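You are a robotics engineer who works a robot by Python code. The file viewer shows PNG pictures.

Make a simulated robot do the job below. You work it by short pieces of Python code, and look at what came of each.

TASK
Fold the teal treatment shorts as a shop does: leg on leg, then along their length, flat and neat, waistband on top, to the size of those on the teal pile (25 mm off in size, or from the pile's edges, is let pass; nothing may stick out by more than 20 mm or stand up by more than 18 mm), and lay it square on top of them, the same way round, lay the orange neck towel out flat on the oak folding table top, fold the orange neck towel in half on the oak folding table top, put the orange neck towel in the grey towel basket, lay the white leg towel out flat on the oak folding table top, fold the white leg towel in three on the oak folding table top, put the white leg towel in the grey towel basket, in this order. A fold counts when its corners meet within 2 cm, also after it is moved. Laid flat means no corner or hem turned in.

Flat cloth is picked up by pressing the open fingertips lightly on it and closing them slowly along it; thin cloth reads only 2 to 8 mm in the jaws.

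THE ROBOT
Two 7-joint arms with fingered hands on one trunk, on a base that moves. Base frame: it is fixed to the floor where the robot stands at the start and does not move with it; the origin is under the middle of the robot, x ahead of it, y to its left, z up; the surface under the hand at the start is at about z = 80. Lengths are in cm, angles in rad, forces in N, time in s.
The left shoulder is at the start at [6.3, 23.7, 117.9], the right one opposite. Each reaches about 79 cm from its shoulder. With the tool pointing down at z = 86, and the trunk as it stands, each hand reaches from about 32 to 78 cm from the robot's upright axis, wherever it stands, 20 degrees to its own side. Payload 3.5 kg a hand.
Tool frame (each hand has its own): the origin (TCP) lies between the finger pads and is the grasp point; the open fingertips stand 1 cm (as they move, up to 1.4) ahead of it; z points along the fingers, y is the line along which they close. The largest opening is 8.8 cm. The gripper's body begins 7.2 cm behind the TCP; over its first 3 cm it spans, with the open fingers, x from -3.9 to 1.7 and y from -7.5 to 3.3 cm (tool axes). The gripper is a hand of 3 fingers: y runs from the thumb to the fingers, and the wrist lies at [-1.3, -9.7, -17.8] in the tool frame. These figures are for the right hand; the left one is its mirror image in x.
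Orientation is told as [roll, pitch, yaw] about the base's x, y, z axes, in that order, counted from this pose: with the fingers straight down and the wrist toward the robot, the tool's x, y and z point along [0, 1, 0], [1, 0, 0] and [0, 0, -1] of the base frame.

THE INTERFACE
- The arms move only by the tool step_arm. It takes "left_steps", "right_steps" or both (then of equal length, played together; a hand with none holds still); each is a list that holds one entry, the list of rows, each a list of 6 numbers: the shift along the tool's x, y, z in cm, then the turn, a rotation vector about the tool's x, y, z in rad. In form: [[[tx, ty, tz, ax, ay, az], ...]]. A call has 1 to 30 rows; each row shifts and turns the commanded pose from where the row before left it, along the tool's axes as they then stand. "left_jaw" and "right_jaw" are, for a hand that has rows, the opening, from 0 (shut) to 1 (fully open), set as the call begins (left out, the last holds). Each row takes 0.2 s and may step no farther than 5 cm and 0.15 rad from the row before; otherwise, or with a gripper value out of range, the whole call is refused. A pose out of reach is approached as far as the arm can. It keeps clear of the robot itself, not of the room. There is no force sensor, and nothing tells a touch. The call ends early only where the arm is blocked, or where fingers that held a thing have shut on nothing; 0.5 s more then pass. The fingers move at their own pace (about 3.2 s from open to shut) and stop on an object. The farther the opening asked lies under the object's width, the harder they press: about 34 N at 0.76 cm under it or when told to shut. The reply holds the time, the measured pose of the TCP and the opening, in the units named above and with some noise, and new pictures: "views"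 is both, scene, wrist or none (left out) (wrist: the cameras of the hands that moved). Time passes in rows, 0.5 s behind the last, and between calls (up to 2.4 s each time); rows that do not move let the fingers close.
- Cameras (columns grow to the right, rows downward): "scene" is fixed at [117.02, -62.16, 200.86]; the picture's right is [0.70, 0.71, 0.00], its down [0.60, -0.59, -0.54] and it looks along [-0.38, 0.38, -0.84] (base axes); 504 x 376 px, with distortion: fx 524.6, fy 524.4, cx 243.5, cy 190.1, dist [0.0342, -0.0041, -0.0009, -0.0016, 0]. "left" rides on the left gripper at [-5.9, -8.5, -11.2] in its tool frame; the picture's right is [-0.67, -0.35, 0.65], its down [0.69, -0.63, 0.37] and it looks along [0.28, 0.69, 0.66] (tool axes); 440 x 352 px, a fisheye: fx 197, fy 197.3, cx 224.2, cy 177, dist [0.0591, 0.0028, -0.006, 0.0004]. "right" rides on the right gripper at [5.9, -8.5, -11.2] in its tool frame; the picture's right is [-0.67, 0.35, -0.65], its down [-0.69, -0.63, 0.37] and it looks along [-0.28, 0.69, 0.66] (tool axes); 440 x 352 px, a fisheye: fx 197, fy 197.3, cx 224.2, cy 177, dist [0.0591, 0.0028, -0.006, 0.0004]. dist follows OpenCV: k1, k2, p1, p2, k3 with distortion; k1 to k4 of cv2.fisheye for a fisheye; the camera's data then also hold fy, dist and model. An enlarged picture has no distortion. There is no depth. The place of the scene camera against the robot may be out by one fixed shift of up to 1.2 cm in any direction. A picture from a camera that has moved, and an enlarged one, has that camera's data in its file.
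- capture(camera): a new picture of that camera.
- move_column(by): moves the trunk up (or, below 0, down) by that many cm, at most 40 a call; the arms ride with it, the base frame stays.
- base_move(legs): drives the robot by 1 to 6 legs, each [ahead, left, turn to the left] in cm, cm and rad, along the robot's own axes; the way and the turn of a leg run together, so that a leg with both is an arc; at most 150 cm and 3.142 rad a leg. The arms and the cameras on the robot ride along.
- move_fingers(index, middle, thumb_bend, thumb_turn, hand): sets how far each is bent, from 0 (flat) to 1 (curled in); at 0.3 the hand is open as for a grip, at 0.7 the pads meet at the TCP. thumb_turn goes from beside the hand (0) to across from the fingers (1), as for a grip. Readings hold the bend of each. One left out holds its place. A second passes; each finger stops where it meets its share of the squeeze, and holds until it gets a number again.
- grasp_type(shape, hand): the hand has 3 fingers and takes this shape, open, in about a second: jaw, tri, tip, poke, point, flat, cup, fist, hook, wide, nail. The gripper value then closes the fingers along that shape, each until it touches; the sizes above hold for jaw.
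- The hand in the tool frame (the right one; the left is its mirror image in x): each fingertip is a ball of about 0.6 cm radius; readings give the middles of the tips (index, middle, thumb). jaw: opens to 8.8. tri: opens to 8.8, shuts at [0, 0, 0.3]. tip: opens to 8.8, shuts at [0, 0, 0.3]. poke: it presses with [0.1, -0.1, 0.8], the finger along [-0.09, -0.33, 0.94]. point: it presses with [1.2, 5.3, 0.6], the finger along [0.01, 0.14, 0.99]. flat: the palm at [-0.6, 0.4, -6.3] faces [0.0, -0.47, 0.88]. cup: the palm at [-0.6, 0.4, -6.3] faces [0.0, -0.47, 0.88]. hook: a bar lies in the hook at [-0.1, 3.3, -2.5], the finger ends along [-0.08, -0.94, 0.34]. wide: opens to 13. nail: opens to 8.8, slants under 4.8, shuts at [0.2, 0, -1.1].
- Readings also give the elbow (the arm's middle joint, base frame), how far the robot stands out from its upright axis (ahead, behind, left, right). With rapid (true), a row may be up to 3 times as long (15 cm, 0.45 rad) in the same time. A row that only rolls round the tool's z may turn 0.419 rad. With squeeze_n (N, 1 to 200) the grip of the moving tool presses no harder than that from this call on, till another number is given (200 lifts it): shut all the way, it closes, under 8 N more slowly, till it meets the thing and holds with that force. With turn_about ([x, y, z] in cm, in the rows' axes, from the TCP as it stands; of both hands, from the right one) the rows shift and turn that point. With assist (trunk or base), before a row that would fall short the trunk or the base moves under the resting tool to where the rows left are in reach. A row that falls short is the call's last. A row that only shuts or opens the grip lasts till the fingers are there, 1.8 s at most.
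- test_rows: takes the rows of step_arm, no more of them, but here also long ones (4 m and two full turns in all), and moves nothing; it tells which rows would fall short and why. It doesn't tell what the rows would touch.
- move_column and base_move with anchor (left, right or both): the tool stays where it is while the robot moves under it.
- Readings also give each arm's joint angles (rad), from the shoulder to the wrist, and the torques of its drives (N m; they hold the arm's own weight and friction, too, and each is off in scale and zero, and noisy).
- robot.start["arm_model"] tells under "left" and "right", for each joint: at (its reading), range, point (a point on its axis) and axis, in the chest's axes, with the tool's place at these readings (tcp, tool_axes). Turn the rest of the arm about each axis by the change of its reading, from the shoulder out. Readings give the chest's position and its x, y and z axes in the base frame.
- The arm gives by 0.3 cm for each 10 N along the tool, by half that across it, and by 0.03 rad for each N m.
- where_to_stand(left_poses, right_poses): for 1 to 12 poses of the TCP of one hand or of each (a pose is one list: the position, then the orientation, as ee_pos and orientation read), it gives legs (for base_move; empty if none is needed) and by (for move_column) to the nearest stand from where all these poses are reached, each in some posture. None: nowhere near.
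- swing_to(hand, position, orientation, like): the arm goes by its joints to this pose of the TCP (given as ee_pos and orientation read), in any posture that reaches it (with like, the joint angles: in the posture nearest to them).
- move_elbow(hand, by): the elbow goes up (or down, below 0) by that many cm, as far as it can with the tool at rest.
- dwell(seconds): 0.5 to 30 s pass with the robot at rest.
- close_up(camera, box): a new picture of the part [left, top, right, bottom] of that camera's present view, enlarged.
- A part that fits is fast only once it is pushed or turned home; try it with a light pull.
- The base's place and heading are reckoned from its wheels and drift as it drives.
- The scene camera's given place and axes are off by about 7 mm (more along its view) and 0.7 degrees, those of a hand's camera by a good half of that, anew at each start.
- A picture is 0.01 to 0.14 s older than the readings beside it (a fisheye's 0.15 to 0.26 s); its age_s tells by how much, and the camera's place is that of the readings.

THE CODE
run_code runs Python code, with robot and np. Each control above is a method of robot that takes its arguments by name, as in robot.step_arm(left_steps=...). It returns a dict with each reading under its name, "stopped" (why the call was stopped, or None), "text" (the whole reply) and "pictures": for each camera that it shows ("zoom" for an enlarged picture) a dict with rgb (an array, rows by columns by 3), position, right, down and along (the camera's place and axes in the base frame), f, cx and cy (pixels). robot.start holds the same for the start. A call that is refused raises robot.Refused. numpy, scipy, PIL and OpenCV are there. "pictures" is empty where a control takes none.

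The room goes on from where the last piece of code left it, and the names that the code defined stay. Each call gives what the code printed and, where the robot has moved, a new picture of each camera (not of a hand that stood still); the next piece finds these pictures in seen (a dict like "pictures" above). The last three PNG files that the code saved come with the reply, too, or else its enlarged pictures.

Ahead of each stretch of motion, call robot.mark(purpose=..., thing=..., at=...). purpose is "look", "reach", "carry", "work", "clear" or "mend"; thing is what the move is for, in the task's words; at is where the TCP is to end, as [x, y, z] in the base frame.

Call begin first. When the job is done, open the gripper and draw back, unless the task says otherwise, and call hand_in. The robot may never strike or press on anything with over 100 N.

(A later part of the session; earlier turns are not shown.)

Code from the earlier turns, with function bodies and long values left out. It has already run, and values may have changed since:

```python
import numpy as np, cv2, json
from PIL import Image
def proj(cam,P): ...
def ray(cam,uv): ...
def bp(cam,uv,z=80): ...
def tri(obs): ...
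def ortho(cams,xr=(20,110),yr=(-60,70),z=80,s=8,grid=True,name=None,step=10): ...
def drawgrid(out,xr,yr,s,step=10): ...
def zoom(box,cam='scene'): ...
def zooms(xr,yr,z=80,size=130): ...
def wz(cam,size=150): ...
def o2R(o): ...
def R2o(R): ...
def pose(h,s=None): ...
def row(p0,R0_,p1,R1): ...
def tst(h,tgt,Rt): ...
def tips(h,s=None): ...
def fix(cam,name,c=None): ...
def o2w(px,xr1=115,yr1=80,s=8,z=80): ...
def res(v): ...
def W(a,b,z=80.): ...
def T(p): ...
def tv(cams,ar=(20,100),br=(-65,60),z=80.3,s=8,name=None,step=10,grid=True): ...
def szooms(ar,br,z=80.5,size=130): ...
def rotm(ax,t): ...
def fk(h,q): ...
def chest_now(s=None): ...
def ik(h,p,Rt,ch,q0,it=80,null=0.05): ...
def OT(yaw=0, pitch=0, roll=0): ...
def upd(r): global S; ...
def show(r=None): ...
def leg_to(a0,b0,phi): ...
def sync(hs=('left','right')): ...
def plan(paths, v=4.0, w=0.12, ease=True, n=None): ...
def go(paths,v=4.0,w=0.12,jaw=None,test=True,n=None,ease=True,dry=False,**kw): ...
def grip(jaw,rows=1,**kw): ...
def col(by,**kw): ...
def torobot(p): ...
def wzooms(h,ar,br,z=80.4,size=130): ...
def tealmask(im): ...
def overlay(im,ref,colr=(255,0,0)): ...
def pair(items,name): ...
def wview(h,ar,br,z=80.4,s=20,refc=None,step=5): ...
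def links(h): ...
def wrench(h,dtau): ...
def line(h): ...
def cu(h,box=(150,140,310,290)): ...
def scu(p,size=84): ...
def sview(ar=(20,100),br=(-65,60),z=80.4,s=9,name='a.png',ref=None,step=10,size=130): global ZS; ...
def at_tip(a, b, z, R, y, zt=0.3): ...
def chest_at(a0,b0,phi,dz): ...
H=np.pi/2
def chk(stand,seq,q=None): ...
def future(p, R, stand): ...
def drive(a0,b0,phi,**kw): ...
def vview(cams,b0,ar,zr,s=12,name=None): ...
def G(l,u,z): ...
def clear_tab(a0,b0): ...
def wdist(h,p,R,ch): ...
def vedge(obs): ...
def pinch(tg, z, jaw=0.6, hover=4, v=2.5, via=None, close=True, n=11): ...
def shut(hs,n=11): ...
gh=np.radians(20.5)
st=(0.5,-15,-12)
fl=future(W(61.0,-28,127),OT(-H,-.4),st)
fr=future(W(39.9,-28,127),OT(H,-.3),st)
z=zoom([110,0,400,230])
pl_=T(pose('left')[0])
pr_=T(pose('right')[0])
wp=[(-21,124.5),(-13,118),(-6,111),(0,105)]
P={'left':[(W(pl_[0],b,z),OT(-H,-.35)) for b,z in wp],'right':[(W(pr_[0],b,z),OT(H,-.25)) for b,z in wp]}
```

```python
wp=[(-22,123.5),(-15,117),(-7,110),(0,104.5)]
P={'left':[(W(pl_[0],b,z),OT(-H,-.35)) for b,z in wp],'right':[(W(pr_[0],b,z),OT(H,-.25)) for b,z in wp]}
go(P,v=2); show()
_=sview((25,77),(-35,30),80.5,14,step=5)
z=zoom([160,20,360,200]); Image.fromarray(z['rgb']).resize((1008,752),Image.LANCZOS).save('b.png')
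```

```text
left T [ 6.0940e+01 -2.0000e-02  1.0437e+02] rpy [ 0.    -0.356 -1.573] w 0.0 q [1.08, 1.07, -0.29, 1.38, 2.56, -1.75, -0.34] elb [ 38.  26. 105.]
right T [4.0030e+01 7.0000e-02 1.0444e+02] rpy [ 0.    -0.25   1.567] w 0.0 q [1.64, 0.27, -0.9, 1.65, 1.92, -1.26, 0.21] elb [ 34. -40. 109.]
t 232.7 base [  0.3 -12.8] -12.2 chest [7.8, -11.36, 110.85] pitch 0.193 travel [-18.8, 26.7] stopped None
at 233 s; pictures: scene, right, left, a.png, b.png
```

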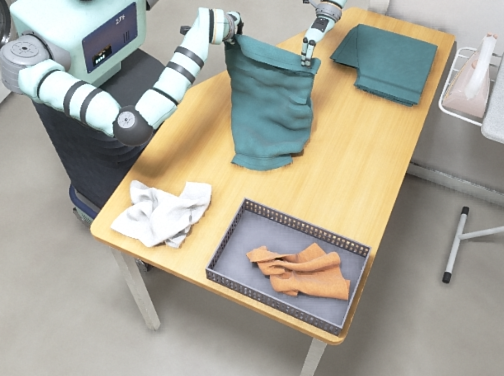

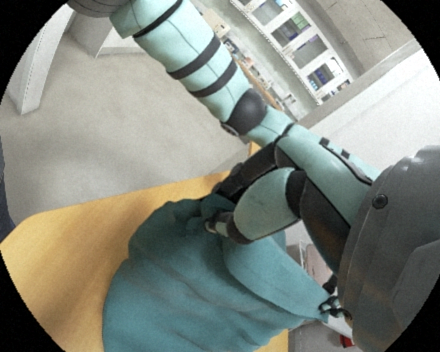

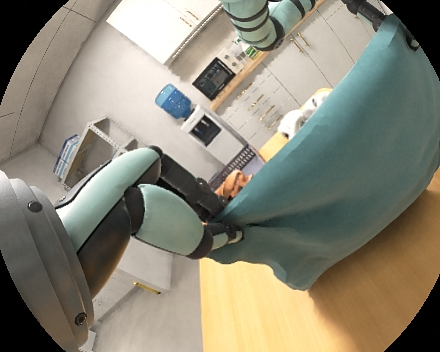

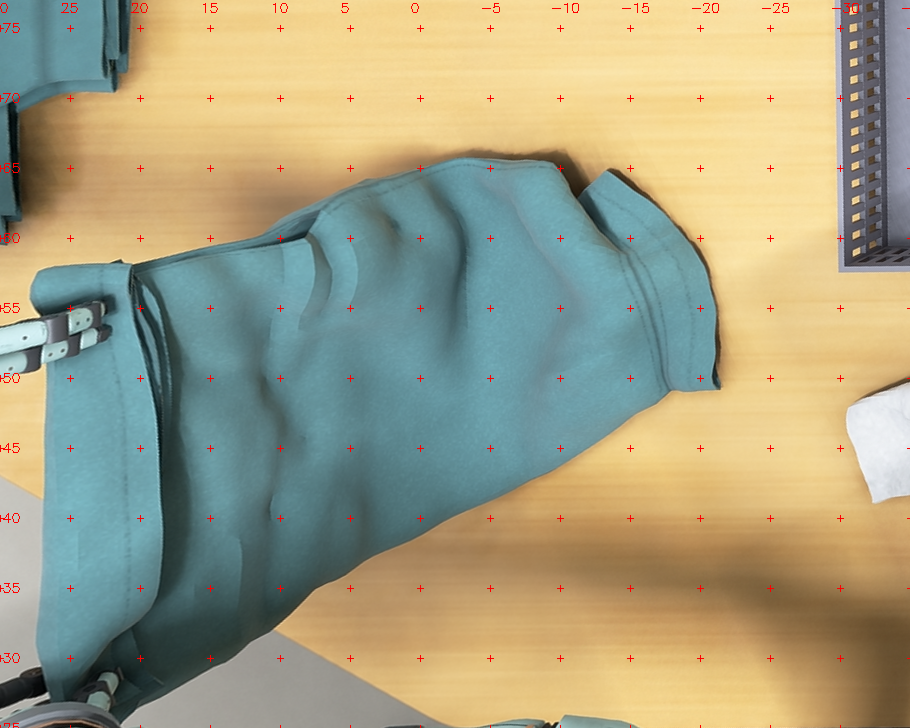

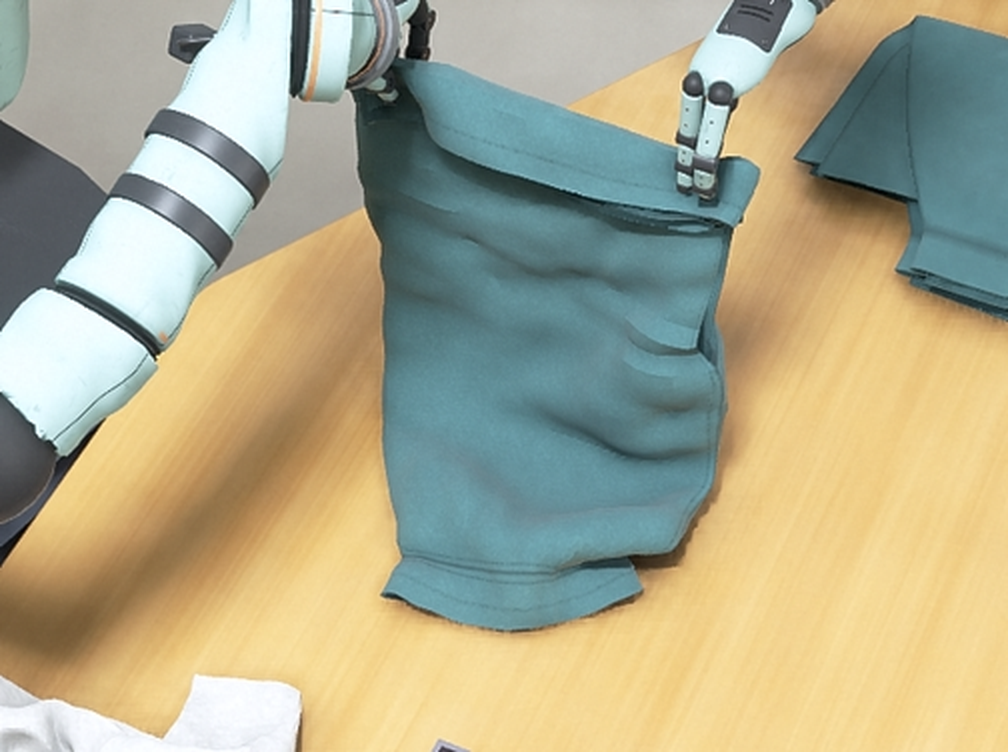

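```python
drive(1,0,4,anchor='both')
wp=[(7,97),(13,89.5),(17,83.2)]
P={'left':[(W(pl_[0]+.5*(i+1),b,z),OT(-H,-.3)) for i,(b,z) in enumerate(wp)],'right':[(W(pr_[0]+.5*(i+1),b,z),OT(H,-.1+.1*i)) for i,(b,z) in enumerate(wp)]}
go(P,v=2); show()
_=sview((25,77),(-35,30),80.5,14,step=5)
z=zoom([170,20,370,190]); Image.fromarray(z['rgb']).resize((1008,752),Image.LANCZOS).save('b.png')
```

```text
left T [62.41 17.14 83.14] rpy [-0.    -0.302 -1.571] w 0.0 q [1.23, 0.48, -0.45, 0.64, 2.27, -1.79, -0.96] elb [ 35.  32. 100.]
right T [41.38 17.19 83.22] rpy [-0.003  0.099  1.567] w 0.0 q [1.38, 0.3, -1.17, 1.59, 1.55, -1.31, 0.38] elb [ 40. -19. 101.]
t 243.2 base [1.1 0.1] 4.3 chest [3.81, 1.61, 110.95] pitch 0.191 travel [-18.8, 26.6] stopped None
at 243 s; pictures: scene, right, left, a.png, b.png
```

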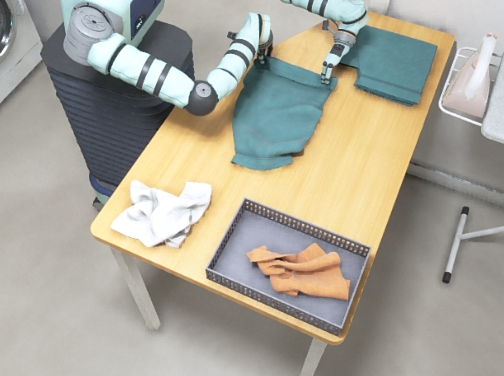

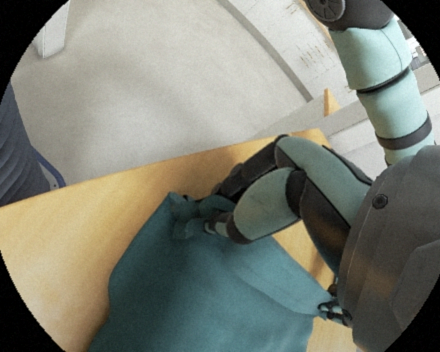

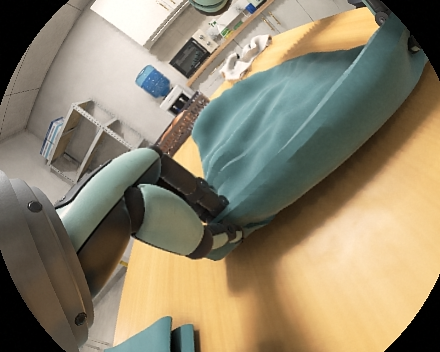

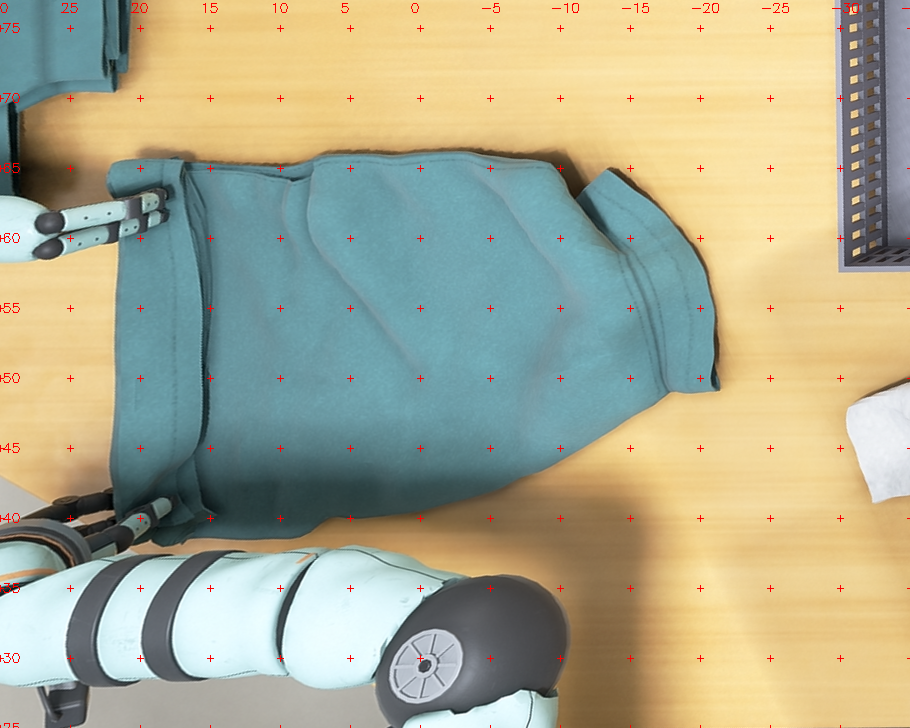

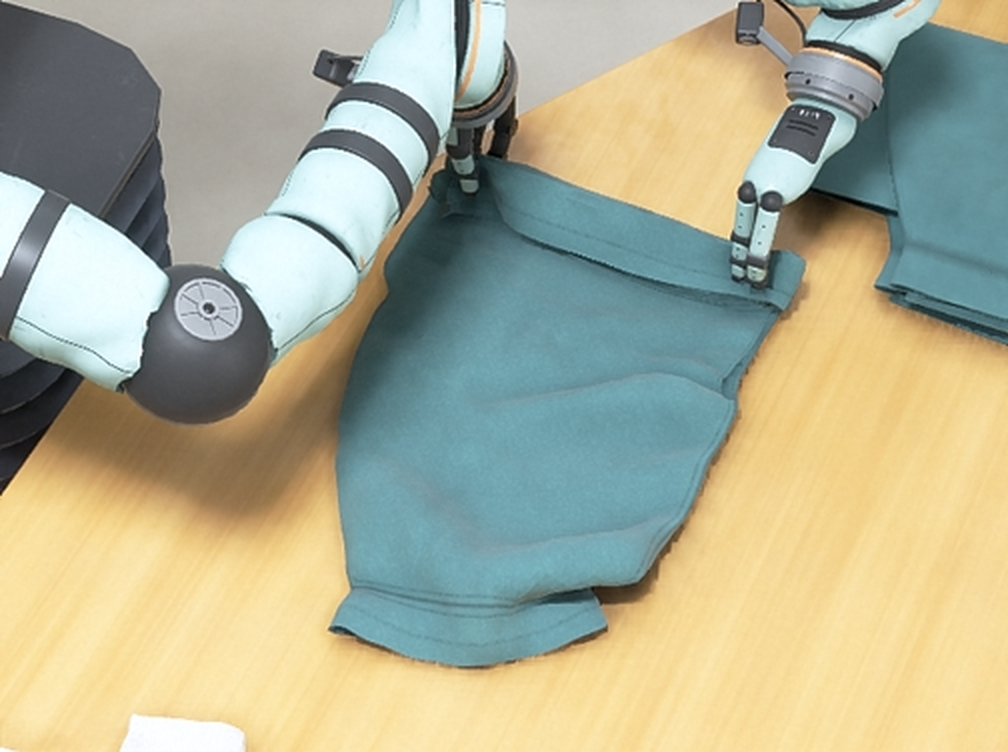

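```python
grip({'right':.5})
Rr=OT(.6)
go({'right':[(W(41.5,17,89),OT(H,.1)),(W(52,0,92),OT(1.1)),(W(62.2,-14.6,85),Rr),(W(62.2,-14.6,82),Rr)]},v=3.5,jaw={'right':.15})
go({'right':[(W(62.2,-14.6,81.05),Rr)]},v=.6); print(line('right'))
go({'right':[(W(64.5,-18.5,81.05),OT(.5)),(W(65.5,-21.5,81.05),OT(.4))]},v=1); print(line('right'),line('left'))
_=sview((25,77),(-35,30),80.5,14,step=5)
z=zoom([170,20,370,190]); Image.fromarray(z['rgb']).resize((1008,752),Image.LANCZOS).save('b.png')
```

```text
r z 81.38 dz 0.33 a 62.23 b -14.33 tq [10.26, 6.47, 4.49, 0.55, -0.04, -0.07, -0.08] tipz [81.1  81.06 81.23]
r z 81.11 dz 0.06 a 65.55 b -21.29 tq [13.61, 7.62, 6.13, 1.05, -0.03, 0.17, 0.04] tipz [80.74 80.78 80.82] l z 83.18 dz -0.02 a 62.43 b 17.02 tq [15.65, 4.79, 2.77, 3.62, 0.37, 0.09, 0.07] tipz [82.92 82.93 82.51]
at 252 s; pictures: scene, right, a.png, b.png
```

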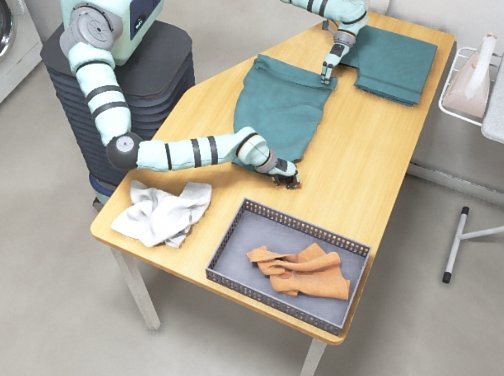

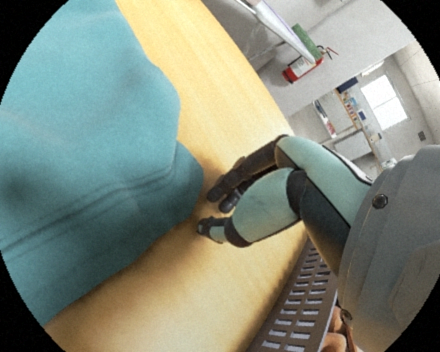

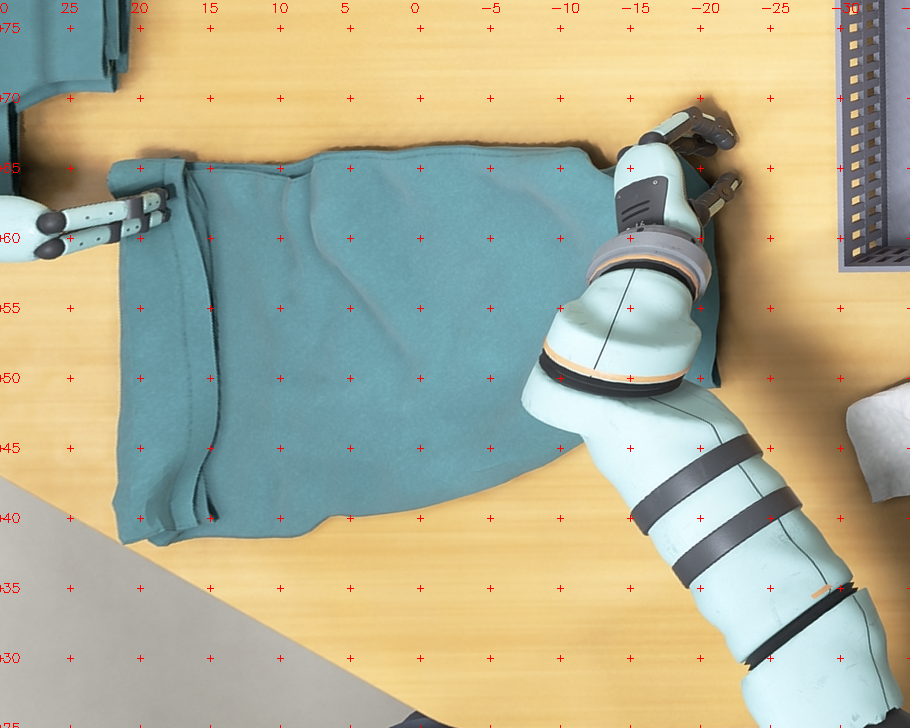

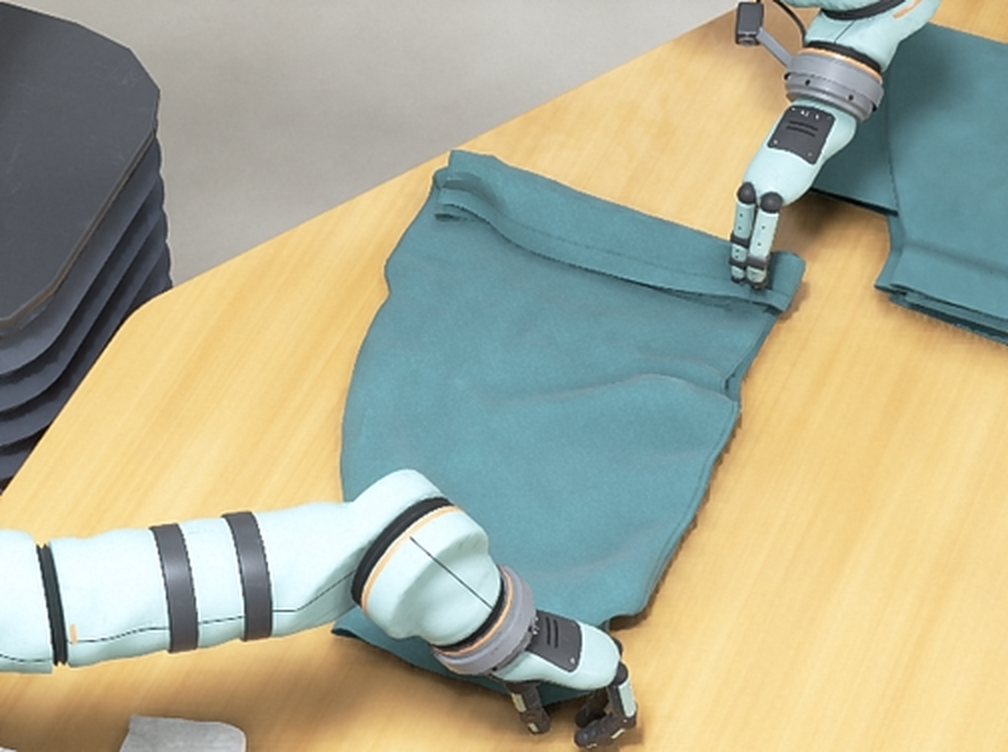

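```python
go({'right':[(W(65.5,-21.5,84),OT(.5)),(W(62.5,-18,89),OT(H))]},v=3,w=.135,jaw={'right':.5}); show()
_=sview((40,77),(-30,10),80.6,18,step=5); ZS4=ZS
pair([wview('right',(42,74),(-28,-2),80.6,20,ZS4),wview('left',(42,74),(-28,12),80.6,16,ZS4)],'b.png')
Image.fromarray(cv2.resize(zoom([40,150,260,352],'right')['rgb'],None,fx=1.6,fy=1.6)).save('c.png')
```

```text
left T [62.44 17.04 83.16] rpy [ 0.002 -0.3   -1.571] w 0.0 q [1.23, 0.48, -0.45, 0.63, 2.27, -1.79, -0.97] elb [ 35.  32. 100.]
right T [ 62.49 -17.75  89.09] rpy [-0.002 -0.005  1.57 ] w 4.18 q [1.2, 0.91, -0.73, 1.17, 2.31, -1.67, -0.61] elb [ 37. -38. 104.]
t 254.2 base [1.1 0.1] 4.3 chest [3.87, 1.51, 111.03] pitch 0.191 travel [-18.8, 26.6] stopped None
at 254 s; pictures: scene, right, a.png, b.png, c.png
```

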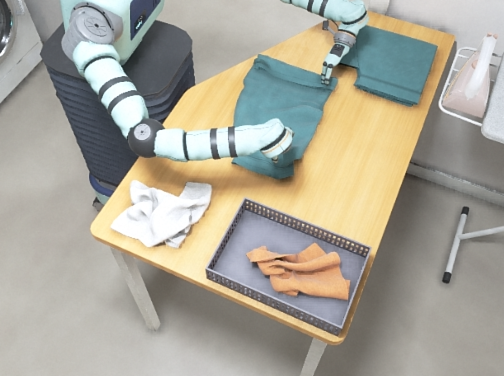

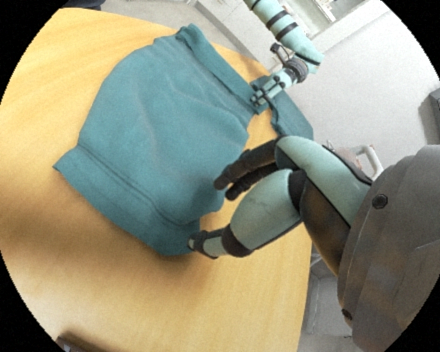

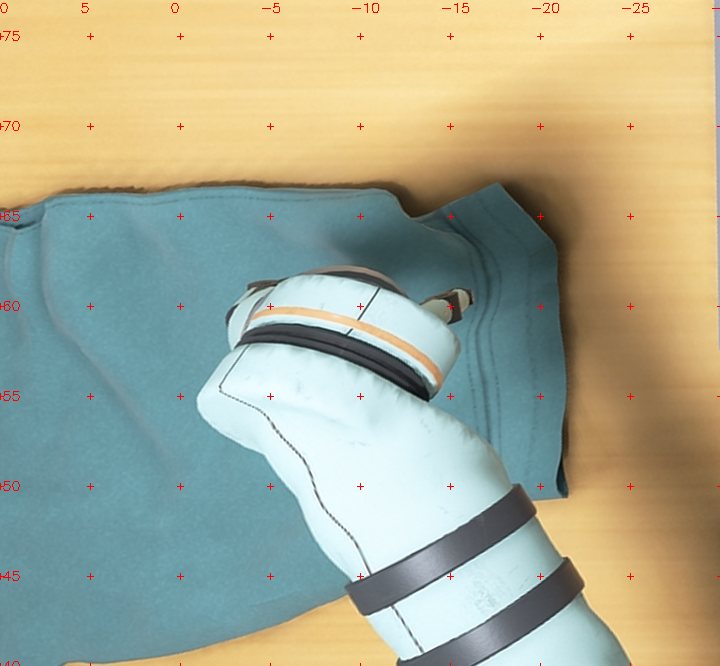

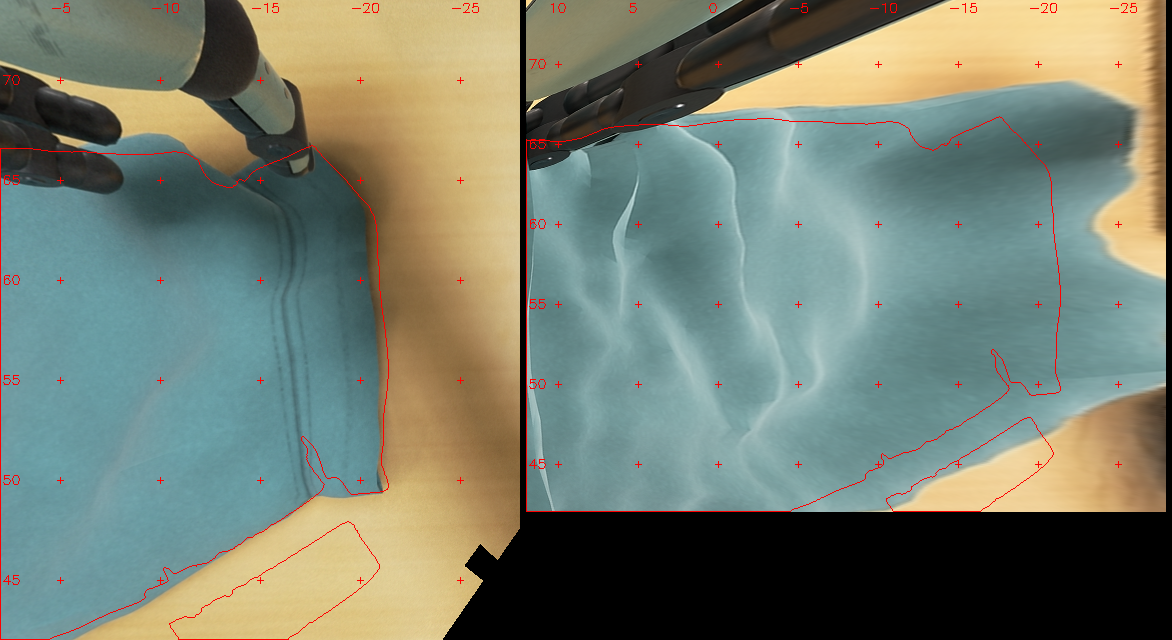

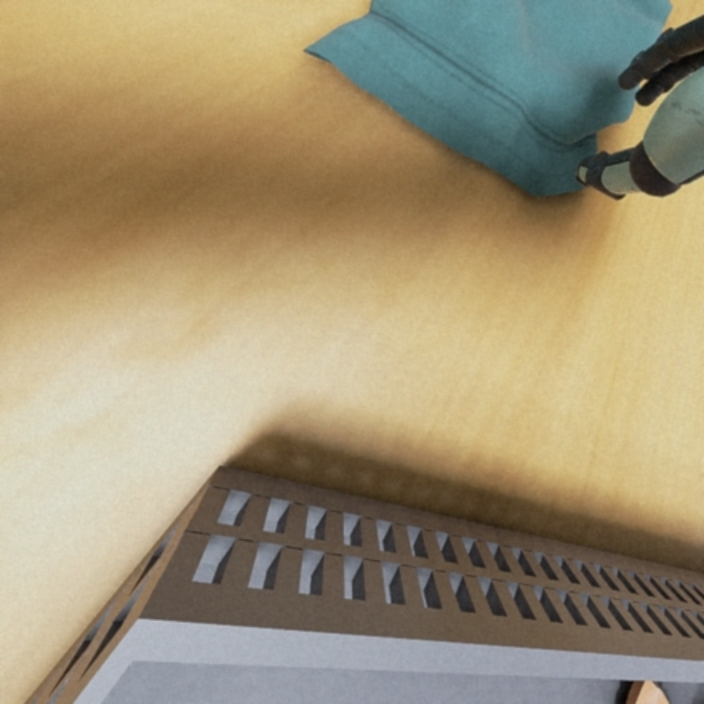

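```python
go({'right':[(W(63,-17.8,84),OT(H)),(W(63,-17.8,82.2),OT(H))]},v=2,jaw={'right':.15})
go({'right':[(W(63,-17.8,80.85),OT(H))]},v=.6); print(line('right'))
for a,b in[(63.8,-20),(64.5,-22),(65,-23.5)]:
    go({'right':[(W(a,b,80.85),OT(H))]},v=.8); print(line('right')); print(line('left'))
_=sview((25,77),(-35,30),80.5,14,step=5)
Image.fromarray(cv2.resize(zoom([30,20,290,300],'right')['rgb'],None,fx=2,fy=2)).save('c.png')
```

```text
r z 81.38 dz 0.53 a 63.01 b -17.43 tq [9.8, 6.39, 1.87, 0.54, -0.61, -0.35, -0.08] tipz [81.09 81.29 81.11]
r z 81.46 dz 0.61 a 63.83 b -19.46 tq [9.24, 8.66, 1.31, -0.79, -1.24, -0.52, -0.12] tipz [81.07 81.08 81.19]
l z 83.20 dz 0.00 a 62.33 b 17.12 tq [15.03, 5.75, 2.59, 4.26, 0.38, 0.03, 0.14] tipz [82.94 82.95 82.52]
r z 81.38 dz 0.53 a 64.58 b -21.47 tq [8.87, 9.96, 1.35, -0.96, -1.39, -0.5, -0.13] tipz [81.18 81.09 81.11]
l z 83.21 dz 0.01 a 62.35 b 17.04 tq [14.72, 6.55, 2.7, 3.35, 0.01, -0.28, 0.11] tipz [82.95 83.   82.53]
r z 81.30 dz 0.45 a 65.03 b -23.06 tq [11.11, 8.92, 2.01, -0.35, -0.83, -0.34, -0.13] tipz [80.87 81.   81.03]
l z 83.21 dz 0.01 a 62.36 b 17.02 tq [15.61, 5.95, 2.74, 3.27, 0.01, -0.23, 0.1] tipz [82.95 83.   82.53]
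at 260 s; pictures: scene, right, a.png, c.png
```

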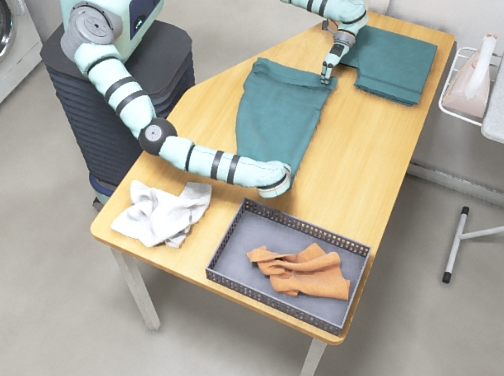

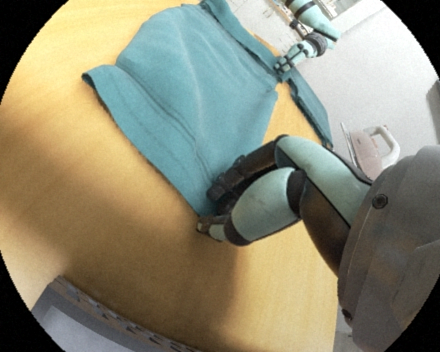

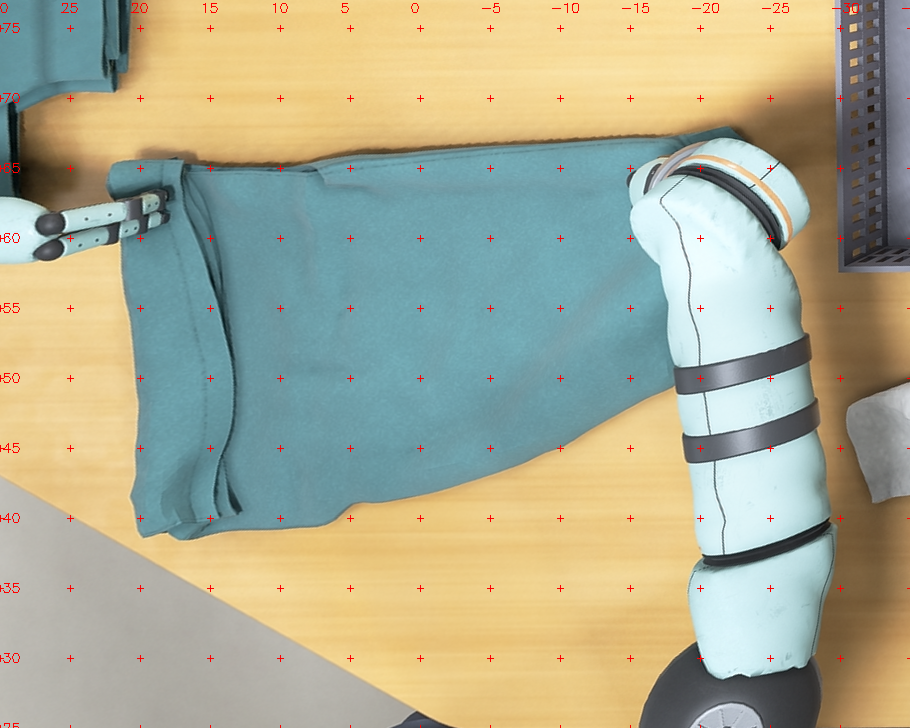

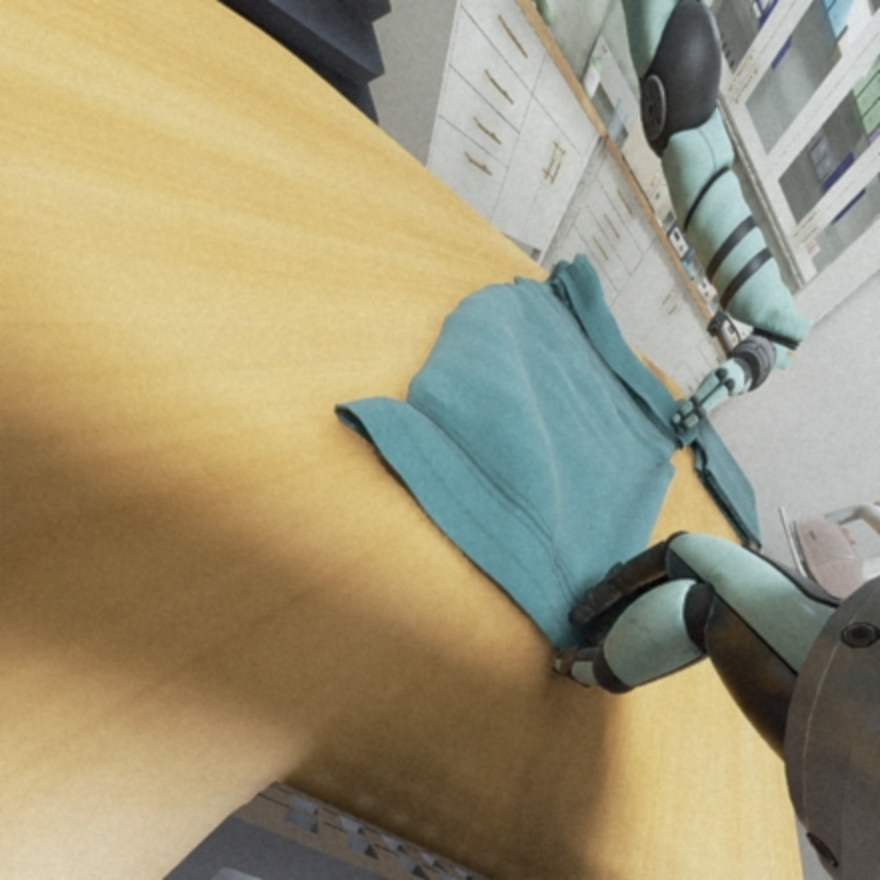

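```python
show(); grip({'left':.6})
Rl=OT(-H,.35); Rr=OT(H,-.35)
P={'left':[(W(62.4,17,88),OT(-H,-.1)),(W(61,16,90),Rl),at_tip(60,11.5,85,Rl,4.95),at_tip(60,11.5,81.7,Rl,4.95)],
   'right':[(W(64,-22,87),OT(H)),(W(50,2,90),OT(H,-.2)),at_tip(45.5,10.5,85,Rr,-5),at_tip(45.5,10.5,81.7,Rr,-5)]}
P2={'left':[at_tip(60,16,81.45,Rl,4.95),at_tip(59.5,21,81.45,Rl,4.95),at_tip(59,26,81.6,Rl,4.95)],
    'right':[at_tip(45.5,15,81.45,Rr,-5),at_tip(45.5,20.5,81.45,Rr,-5),at_tip(45.5,26,81.6,Rr,-5)]}
go({h:P[h]+P2[h] for h in P},dry=True)
```

```text
left T [62.36 17.02 83.21] rpy [ 0.002 -0.304 -1.571] w 0.0 q [1.23, 0.47, -0.45, 0.62, 2.27, -1.79, -0.97] elb [ 35.  32. 100.]
right T [ 65.03 -23.06  81.3 ] rpy [-0.004 -0.005  1.57 ] w 1.06 q [1.17, 0.78, -0.68, 0.76, 2.27, -1.71, -0.94] elb [ 37. -35. 102.]
t 260.4 base [1.1 0.1] 4.3 chest [3.69, 1.49, 111.04] pitch 0.189 travel [-18.8, 26.6] stopped None
TEST 21 every row is in reach
left fingertips at the last pose, as now bent (base frame): [[45.9, 45.7, 82.2], [47.2, 46.1, 82.2], [44.3, 51.5, 84.5]]
right fingertips at the last pose, as now bent (base frame): [[31.8, 45.2, 83.6], [33.1, 45.8, 83.8], [33.1, 43.2, 82.9]]
at 262 s; pictures: scene, left
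```

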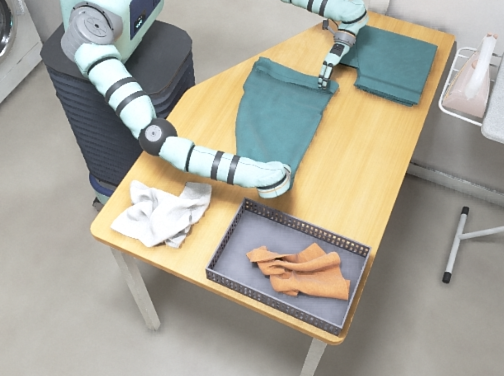

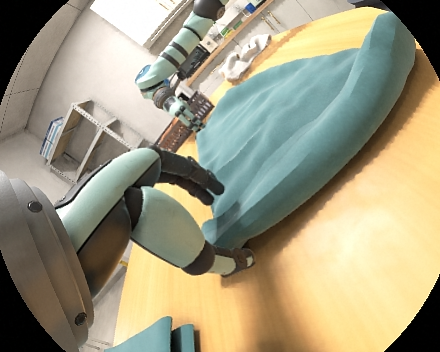

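```python
go(P,v=3.5,jaw={'left':1,'right':1})
go(P2,v=1.4); show()
_=sview((25,77),(-32,35),80.6,14,step=5); ZS4=ZS
pair([wview('left',(33,74),(-27,30),80.6,11,ZS4),wview('right',(33,74),(-27,30),80.6,11,ZS4)],'b.png')
z=zoom([190,20,370,190]); Image.fromarray(z['rgb']).resize((1008,752),Image.LANCZOS).save('c.png')
```

```text
left T [59.   30.72 83.53] rpy [ 0.     0.351 -1.571] w 8.78 q [1.2, 0.78, -0.73, 1.08, 2.03, -1.9, -0.62] elb [ 32.  40. 102.]
right T [45.52 31.01 83.55] rpy [-0.004 -0.344  1.574] w 8.21 q [1.31, -0.04, -1.0, 1.03, 1.53, -0.8, -0.28] elb [ 36. -11.  98.]
t 270.5 base [1.1 0.1] 4.3 chest [3.77, 1.68, 110.97] pitch 0.191 travel [-18.8, 26.6] stopped None
at 272 s; pictures: scene, right, left, a.png, b.png, c.png
```

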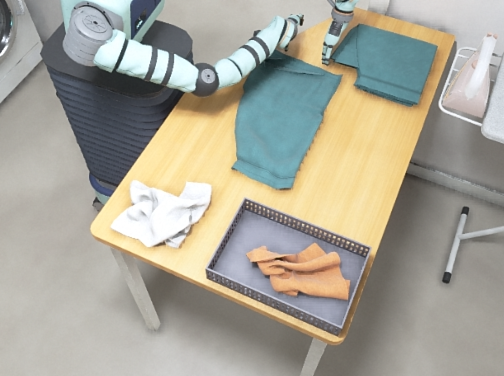

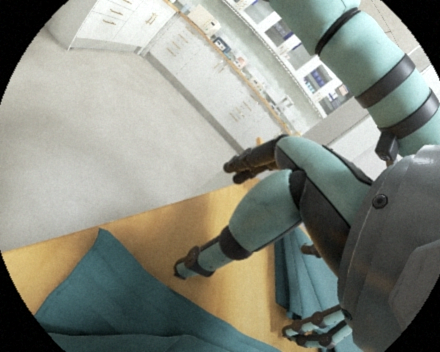

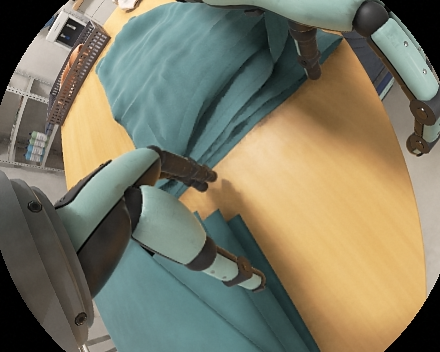

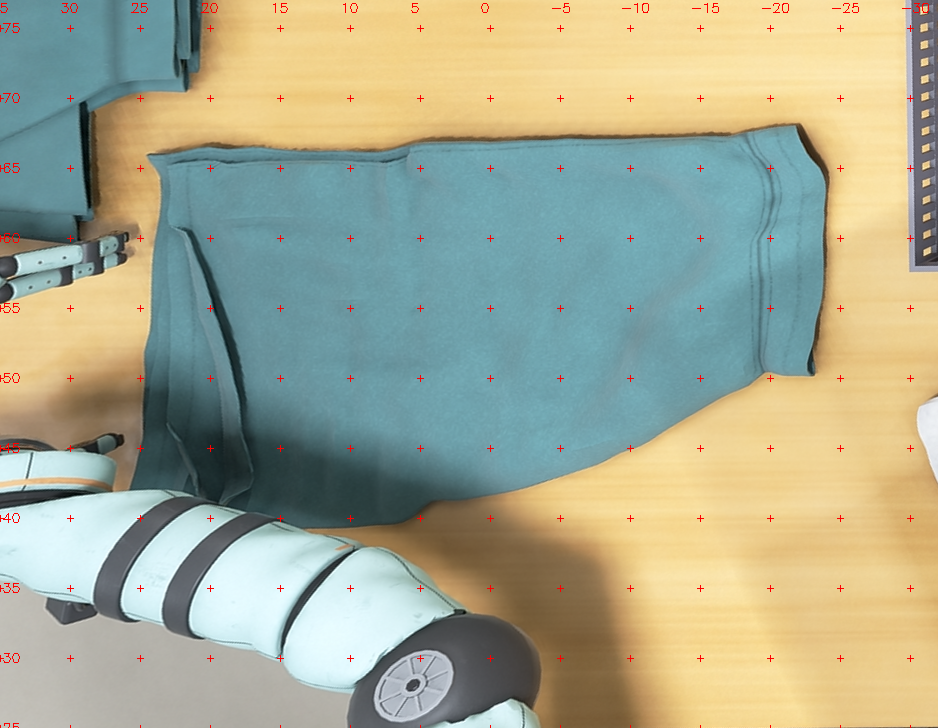

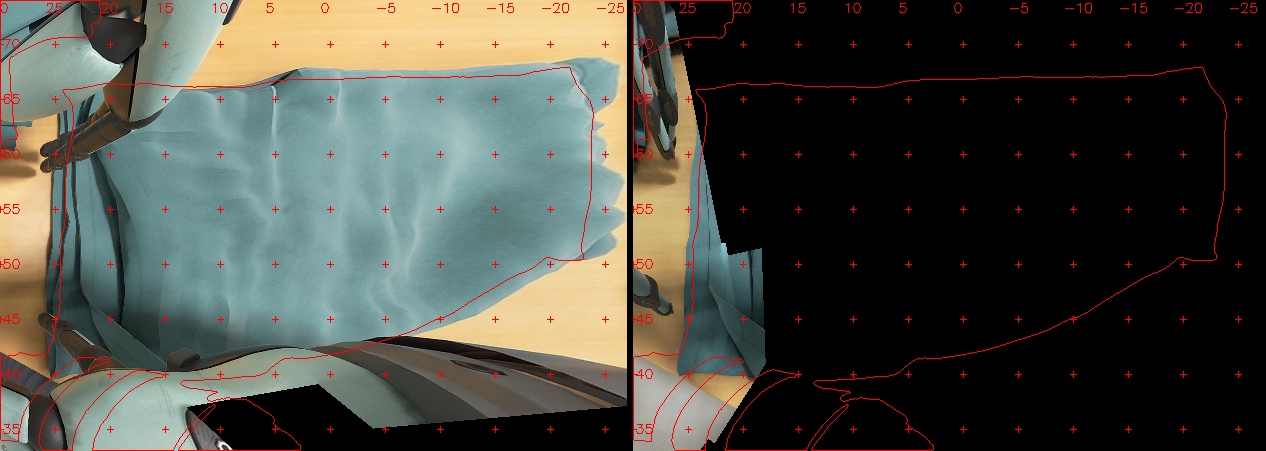

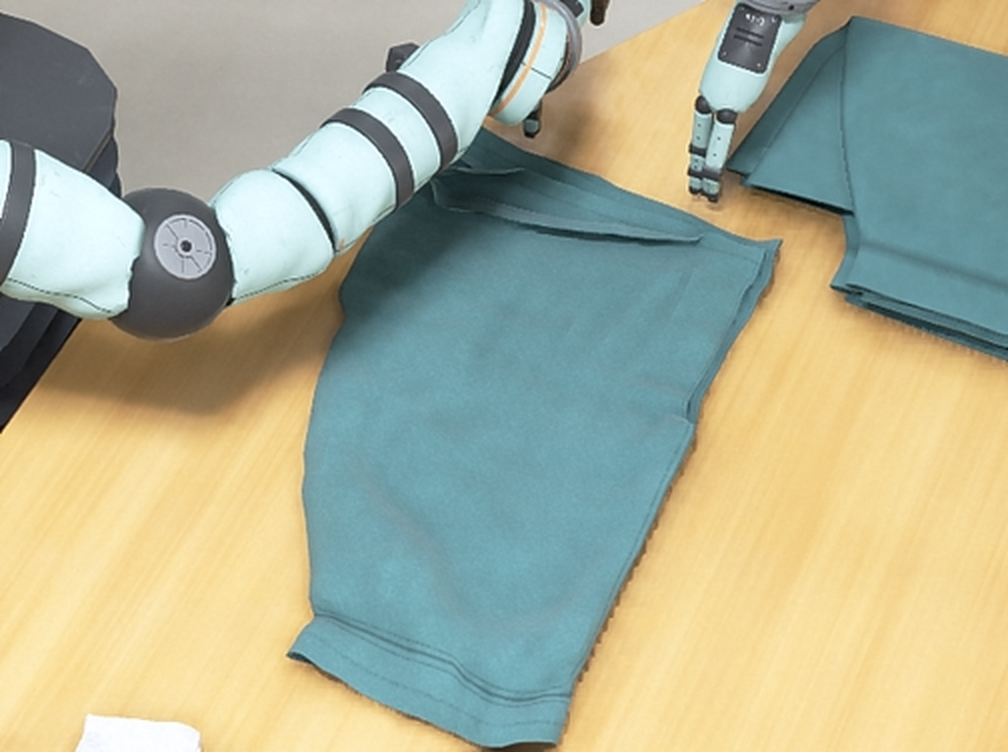

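```python
Image.fromarray(cv2.resize(zoom([180,0,360,180],'left')['rgb'],None,fx=2,fy=2,interpolation=cv2.INTER_CUBIC)).save('a.png')
Image.fromarray(cv2.resize(zoom([30,200,290,352],'right')['rgb'],None,fx=2,fy=2,interpolation=cv2.INTER_CUBIC)).save('b.png')
Image.fromarray(cv2.resize(zoom([255,40,345,95])['rgb'],None,fx=2,fy=2,interpolation=cv2.INTER_CUBIC)).save('c.png')
```

```text
at 274 s; pictures: a.png, b.png, c.png
```

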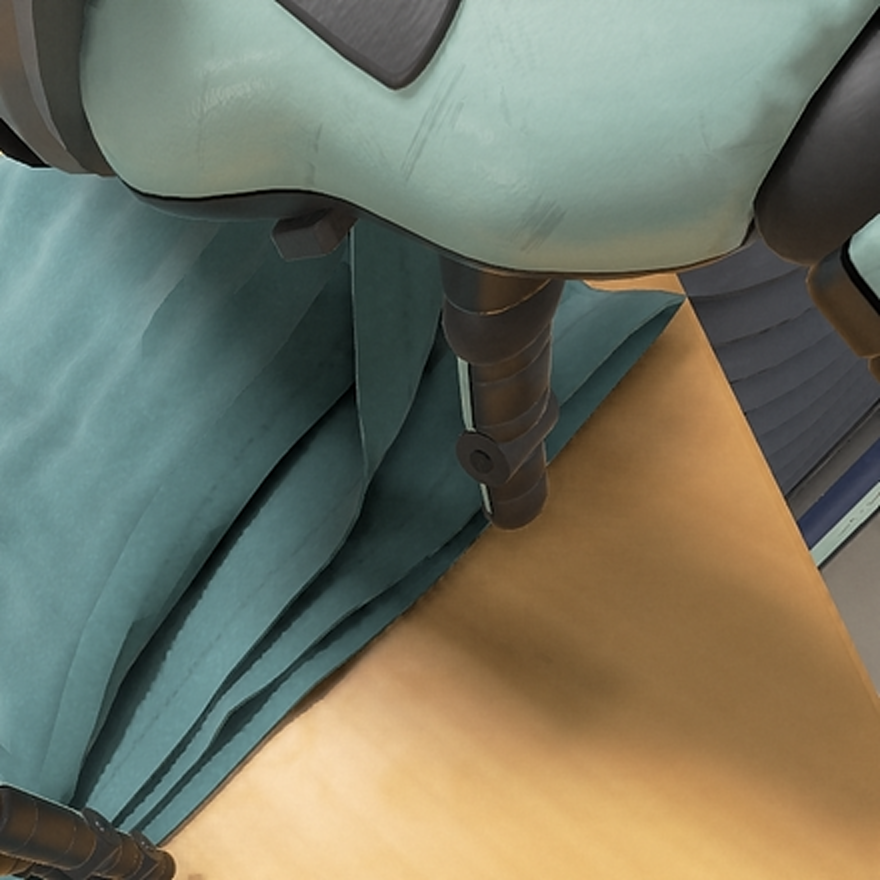

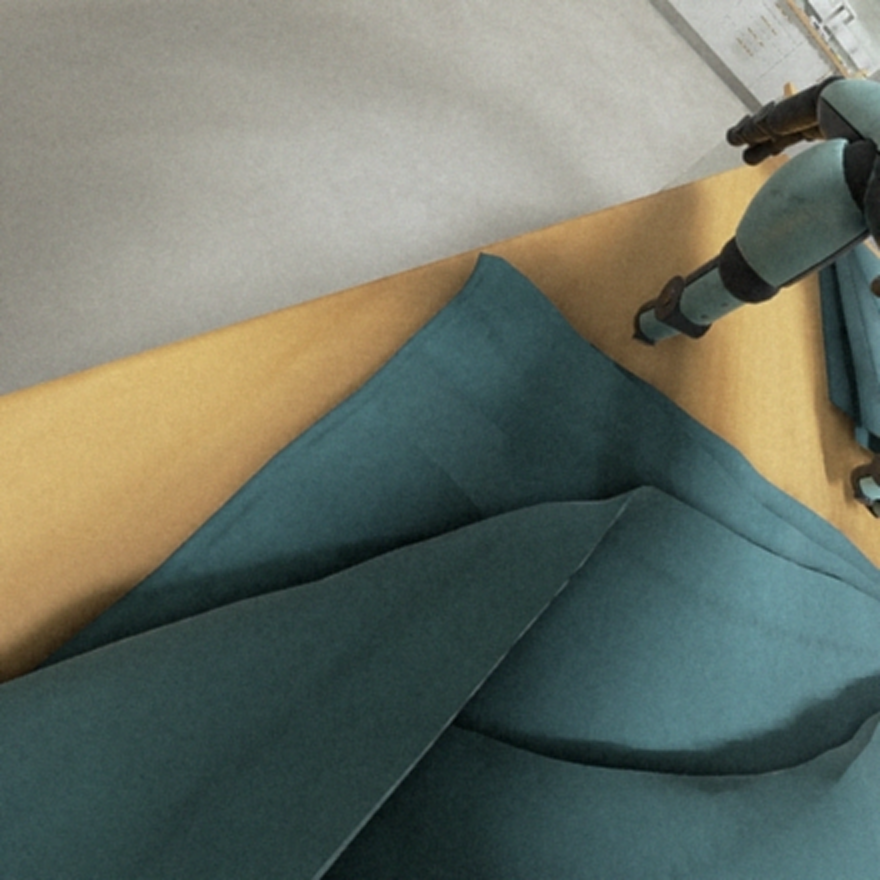

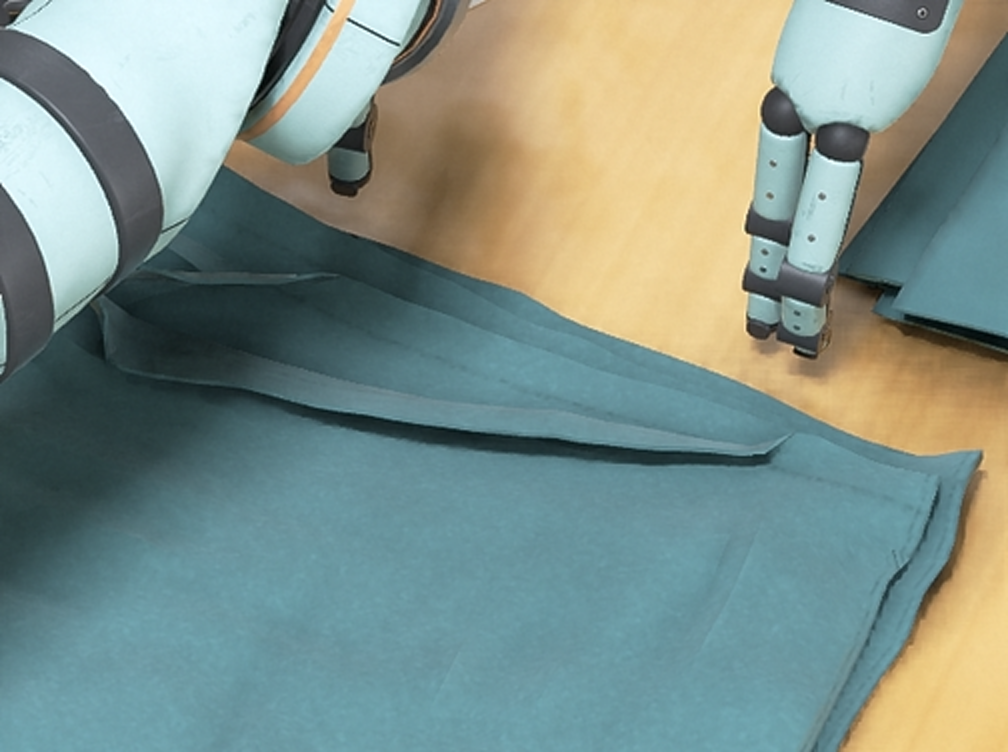

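```python
P={'left':[(W(60,27,88),OT(-H,.3)),at_tip(62,14,85,OT(-H,.25),2.8)],
   'right':[(W(45,29,90),Rr),at_tip(42,12,91,Rr,-5),at_tip(41.3,6,87,Rr,-5)]}
P['left'].insert(1,(W(61.5,20,88),OT(-H,.25)))
go(P,v=3.2,jaw={'left':.5}); show()
_=sview((30,72),(-5,32),80.6,18,step=5); ZS4=ZS
pair([wview('left',(33,70),(0,30),80.6,18,ZS4),wview('right',(33,70),(0,30),80.6,18,ZS4)],'b.png')
```

```text
left T [62.01 16.74 85.98] rpy [ 0.003  0.255 -1.575] w 4.33 q [1.37, 0.52, -0.76, 0.92, 2.0, -1.83, -0.52] elb [ 36.  32. 104.]
right T [41.31 10.9  89.01] rpy [ 0.    -0.351  1.572] w 8.21 q [1.09, 0.63, -0.95, 1.98, 1.51, -0.96, 0.11] elb [ 37. -32.  97.]
t 279.5 base [1.1 0.1] 4.3 chest [3.84, 1.53, 110.97] pitch 0.191 travel [-18.8, 26.6] stopped None
at 280 s; pictures: scene, right, left, a.png, b.png
```

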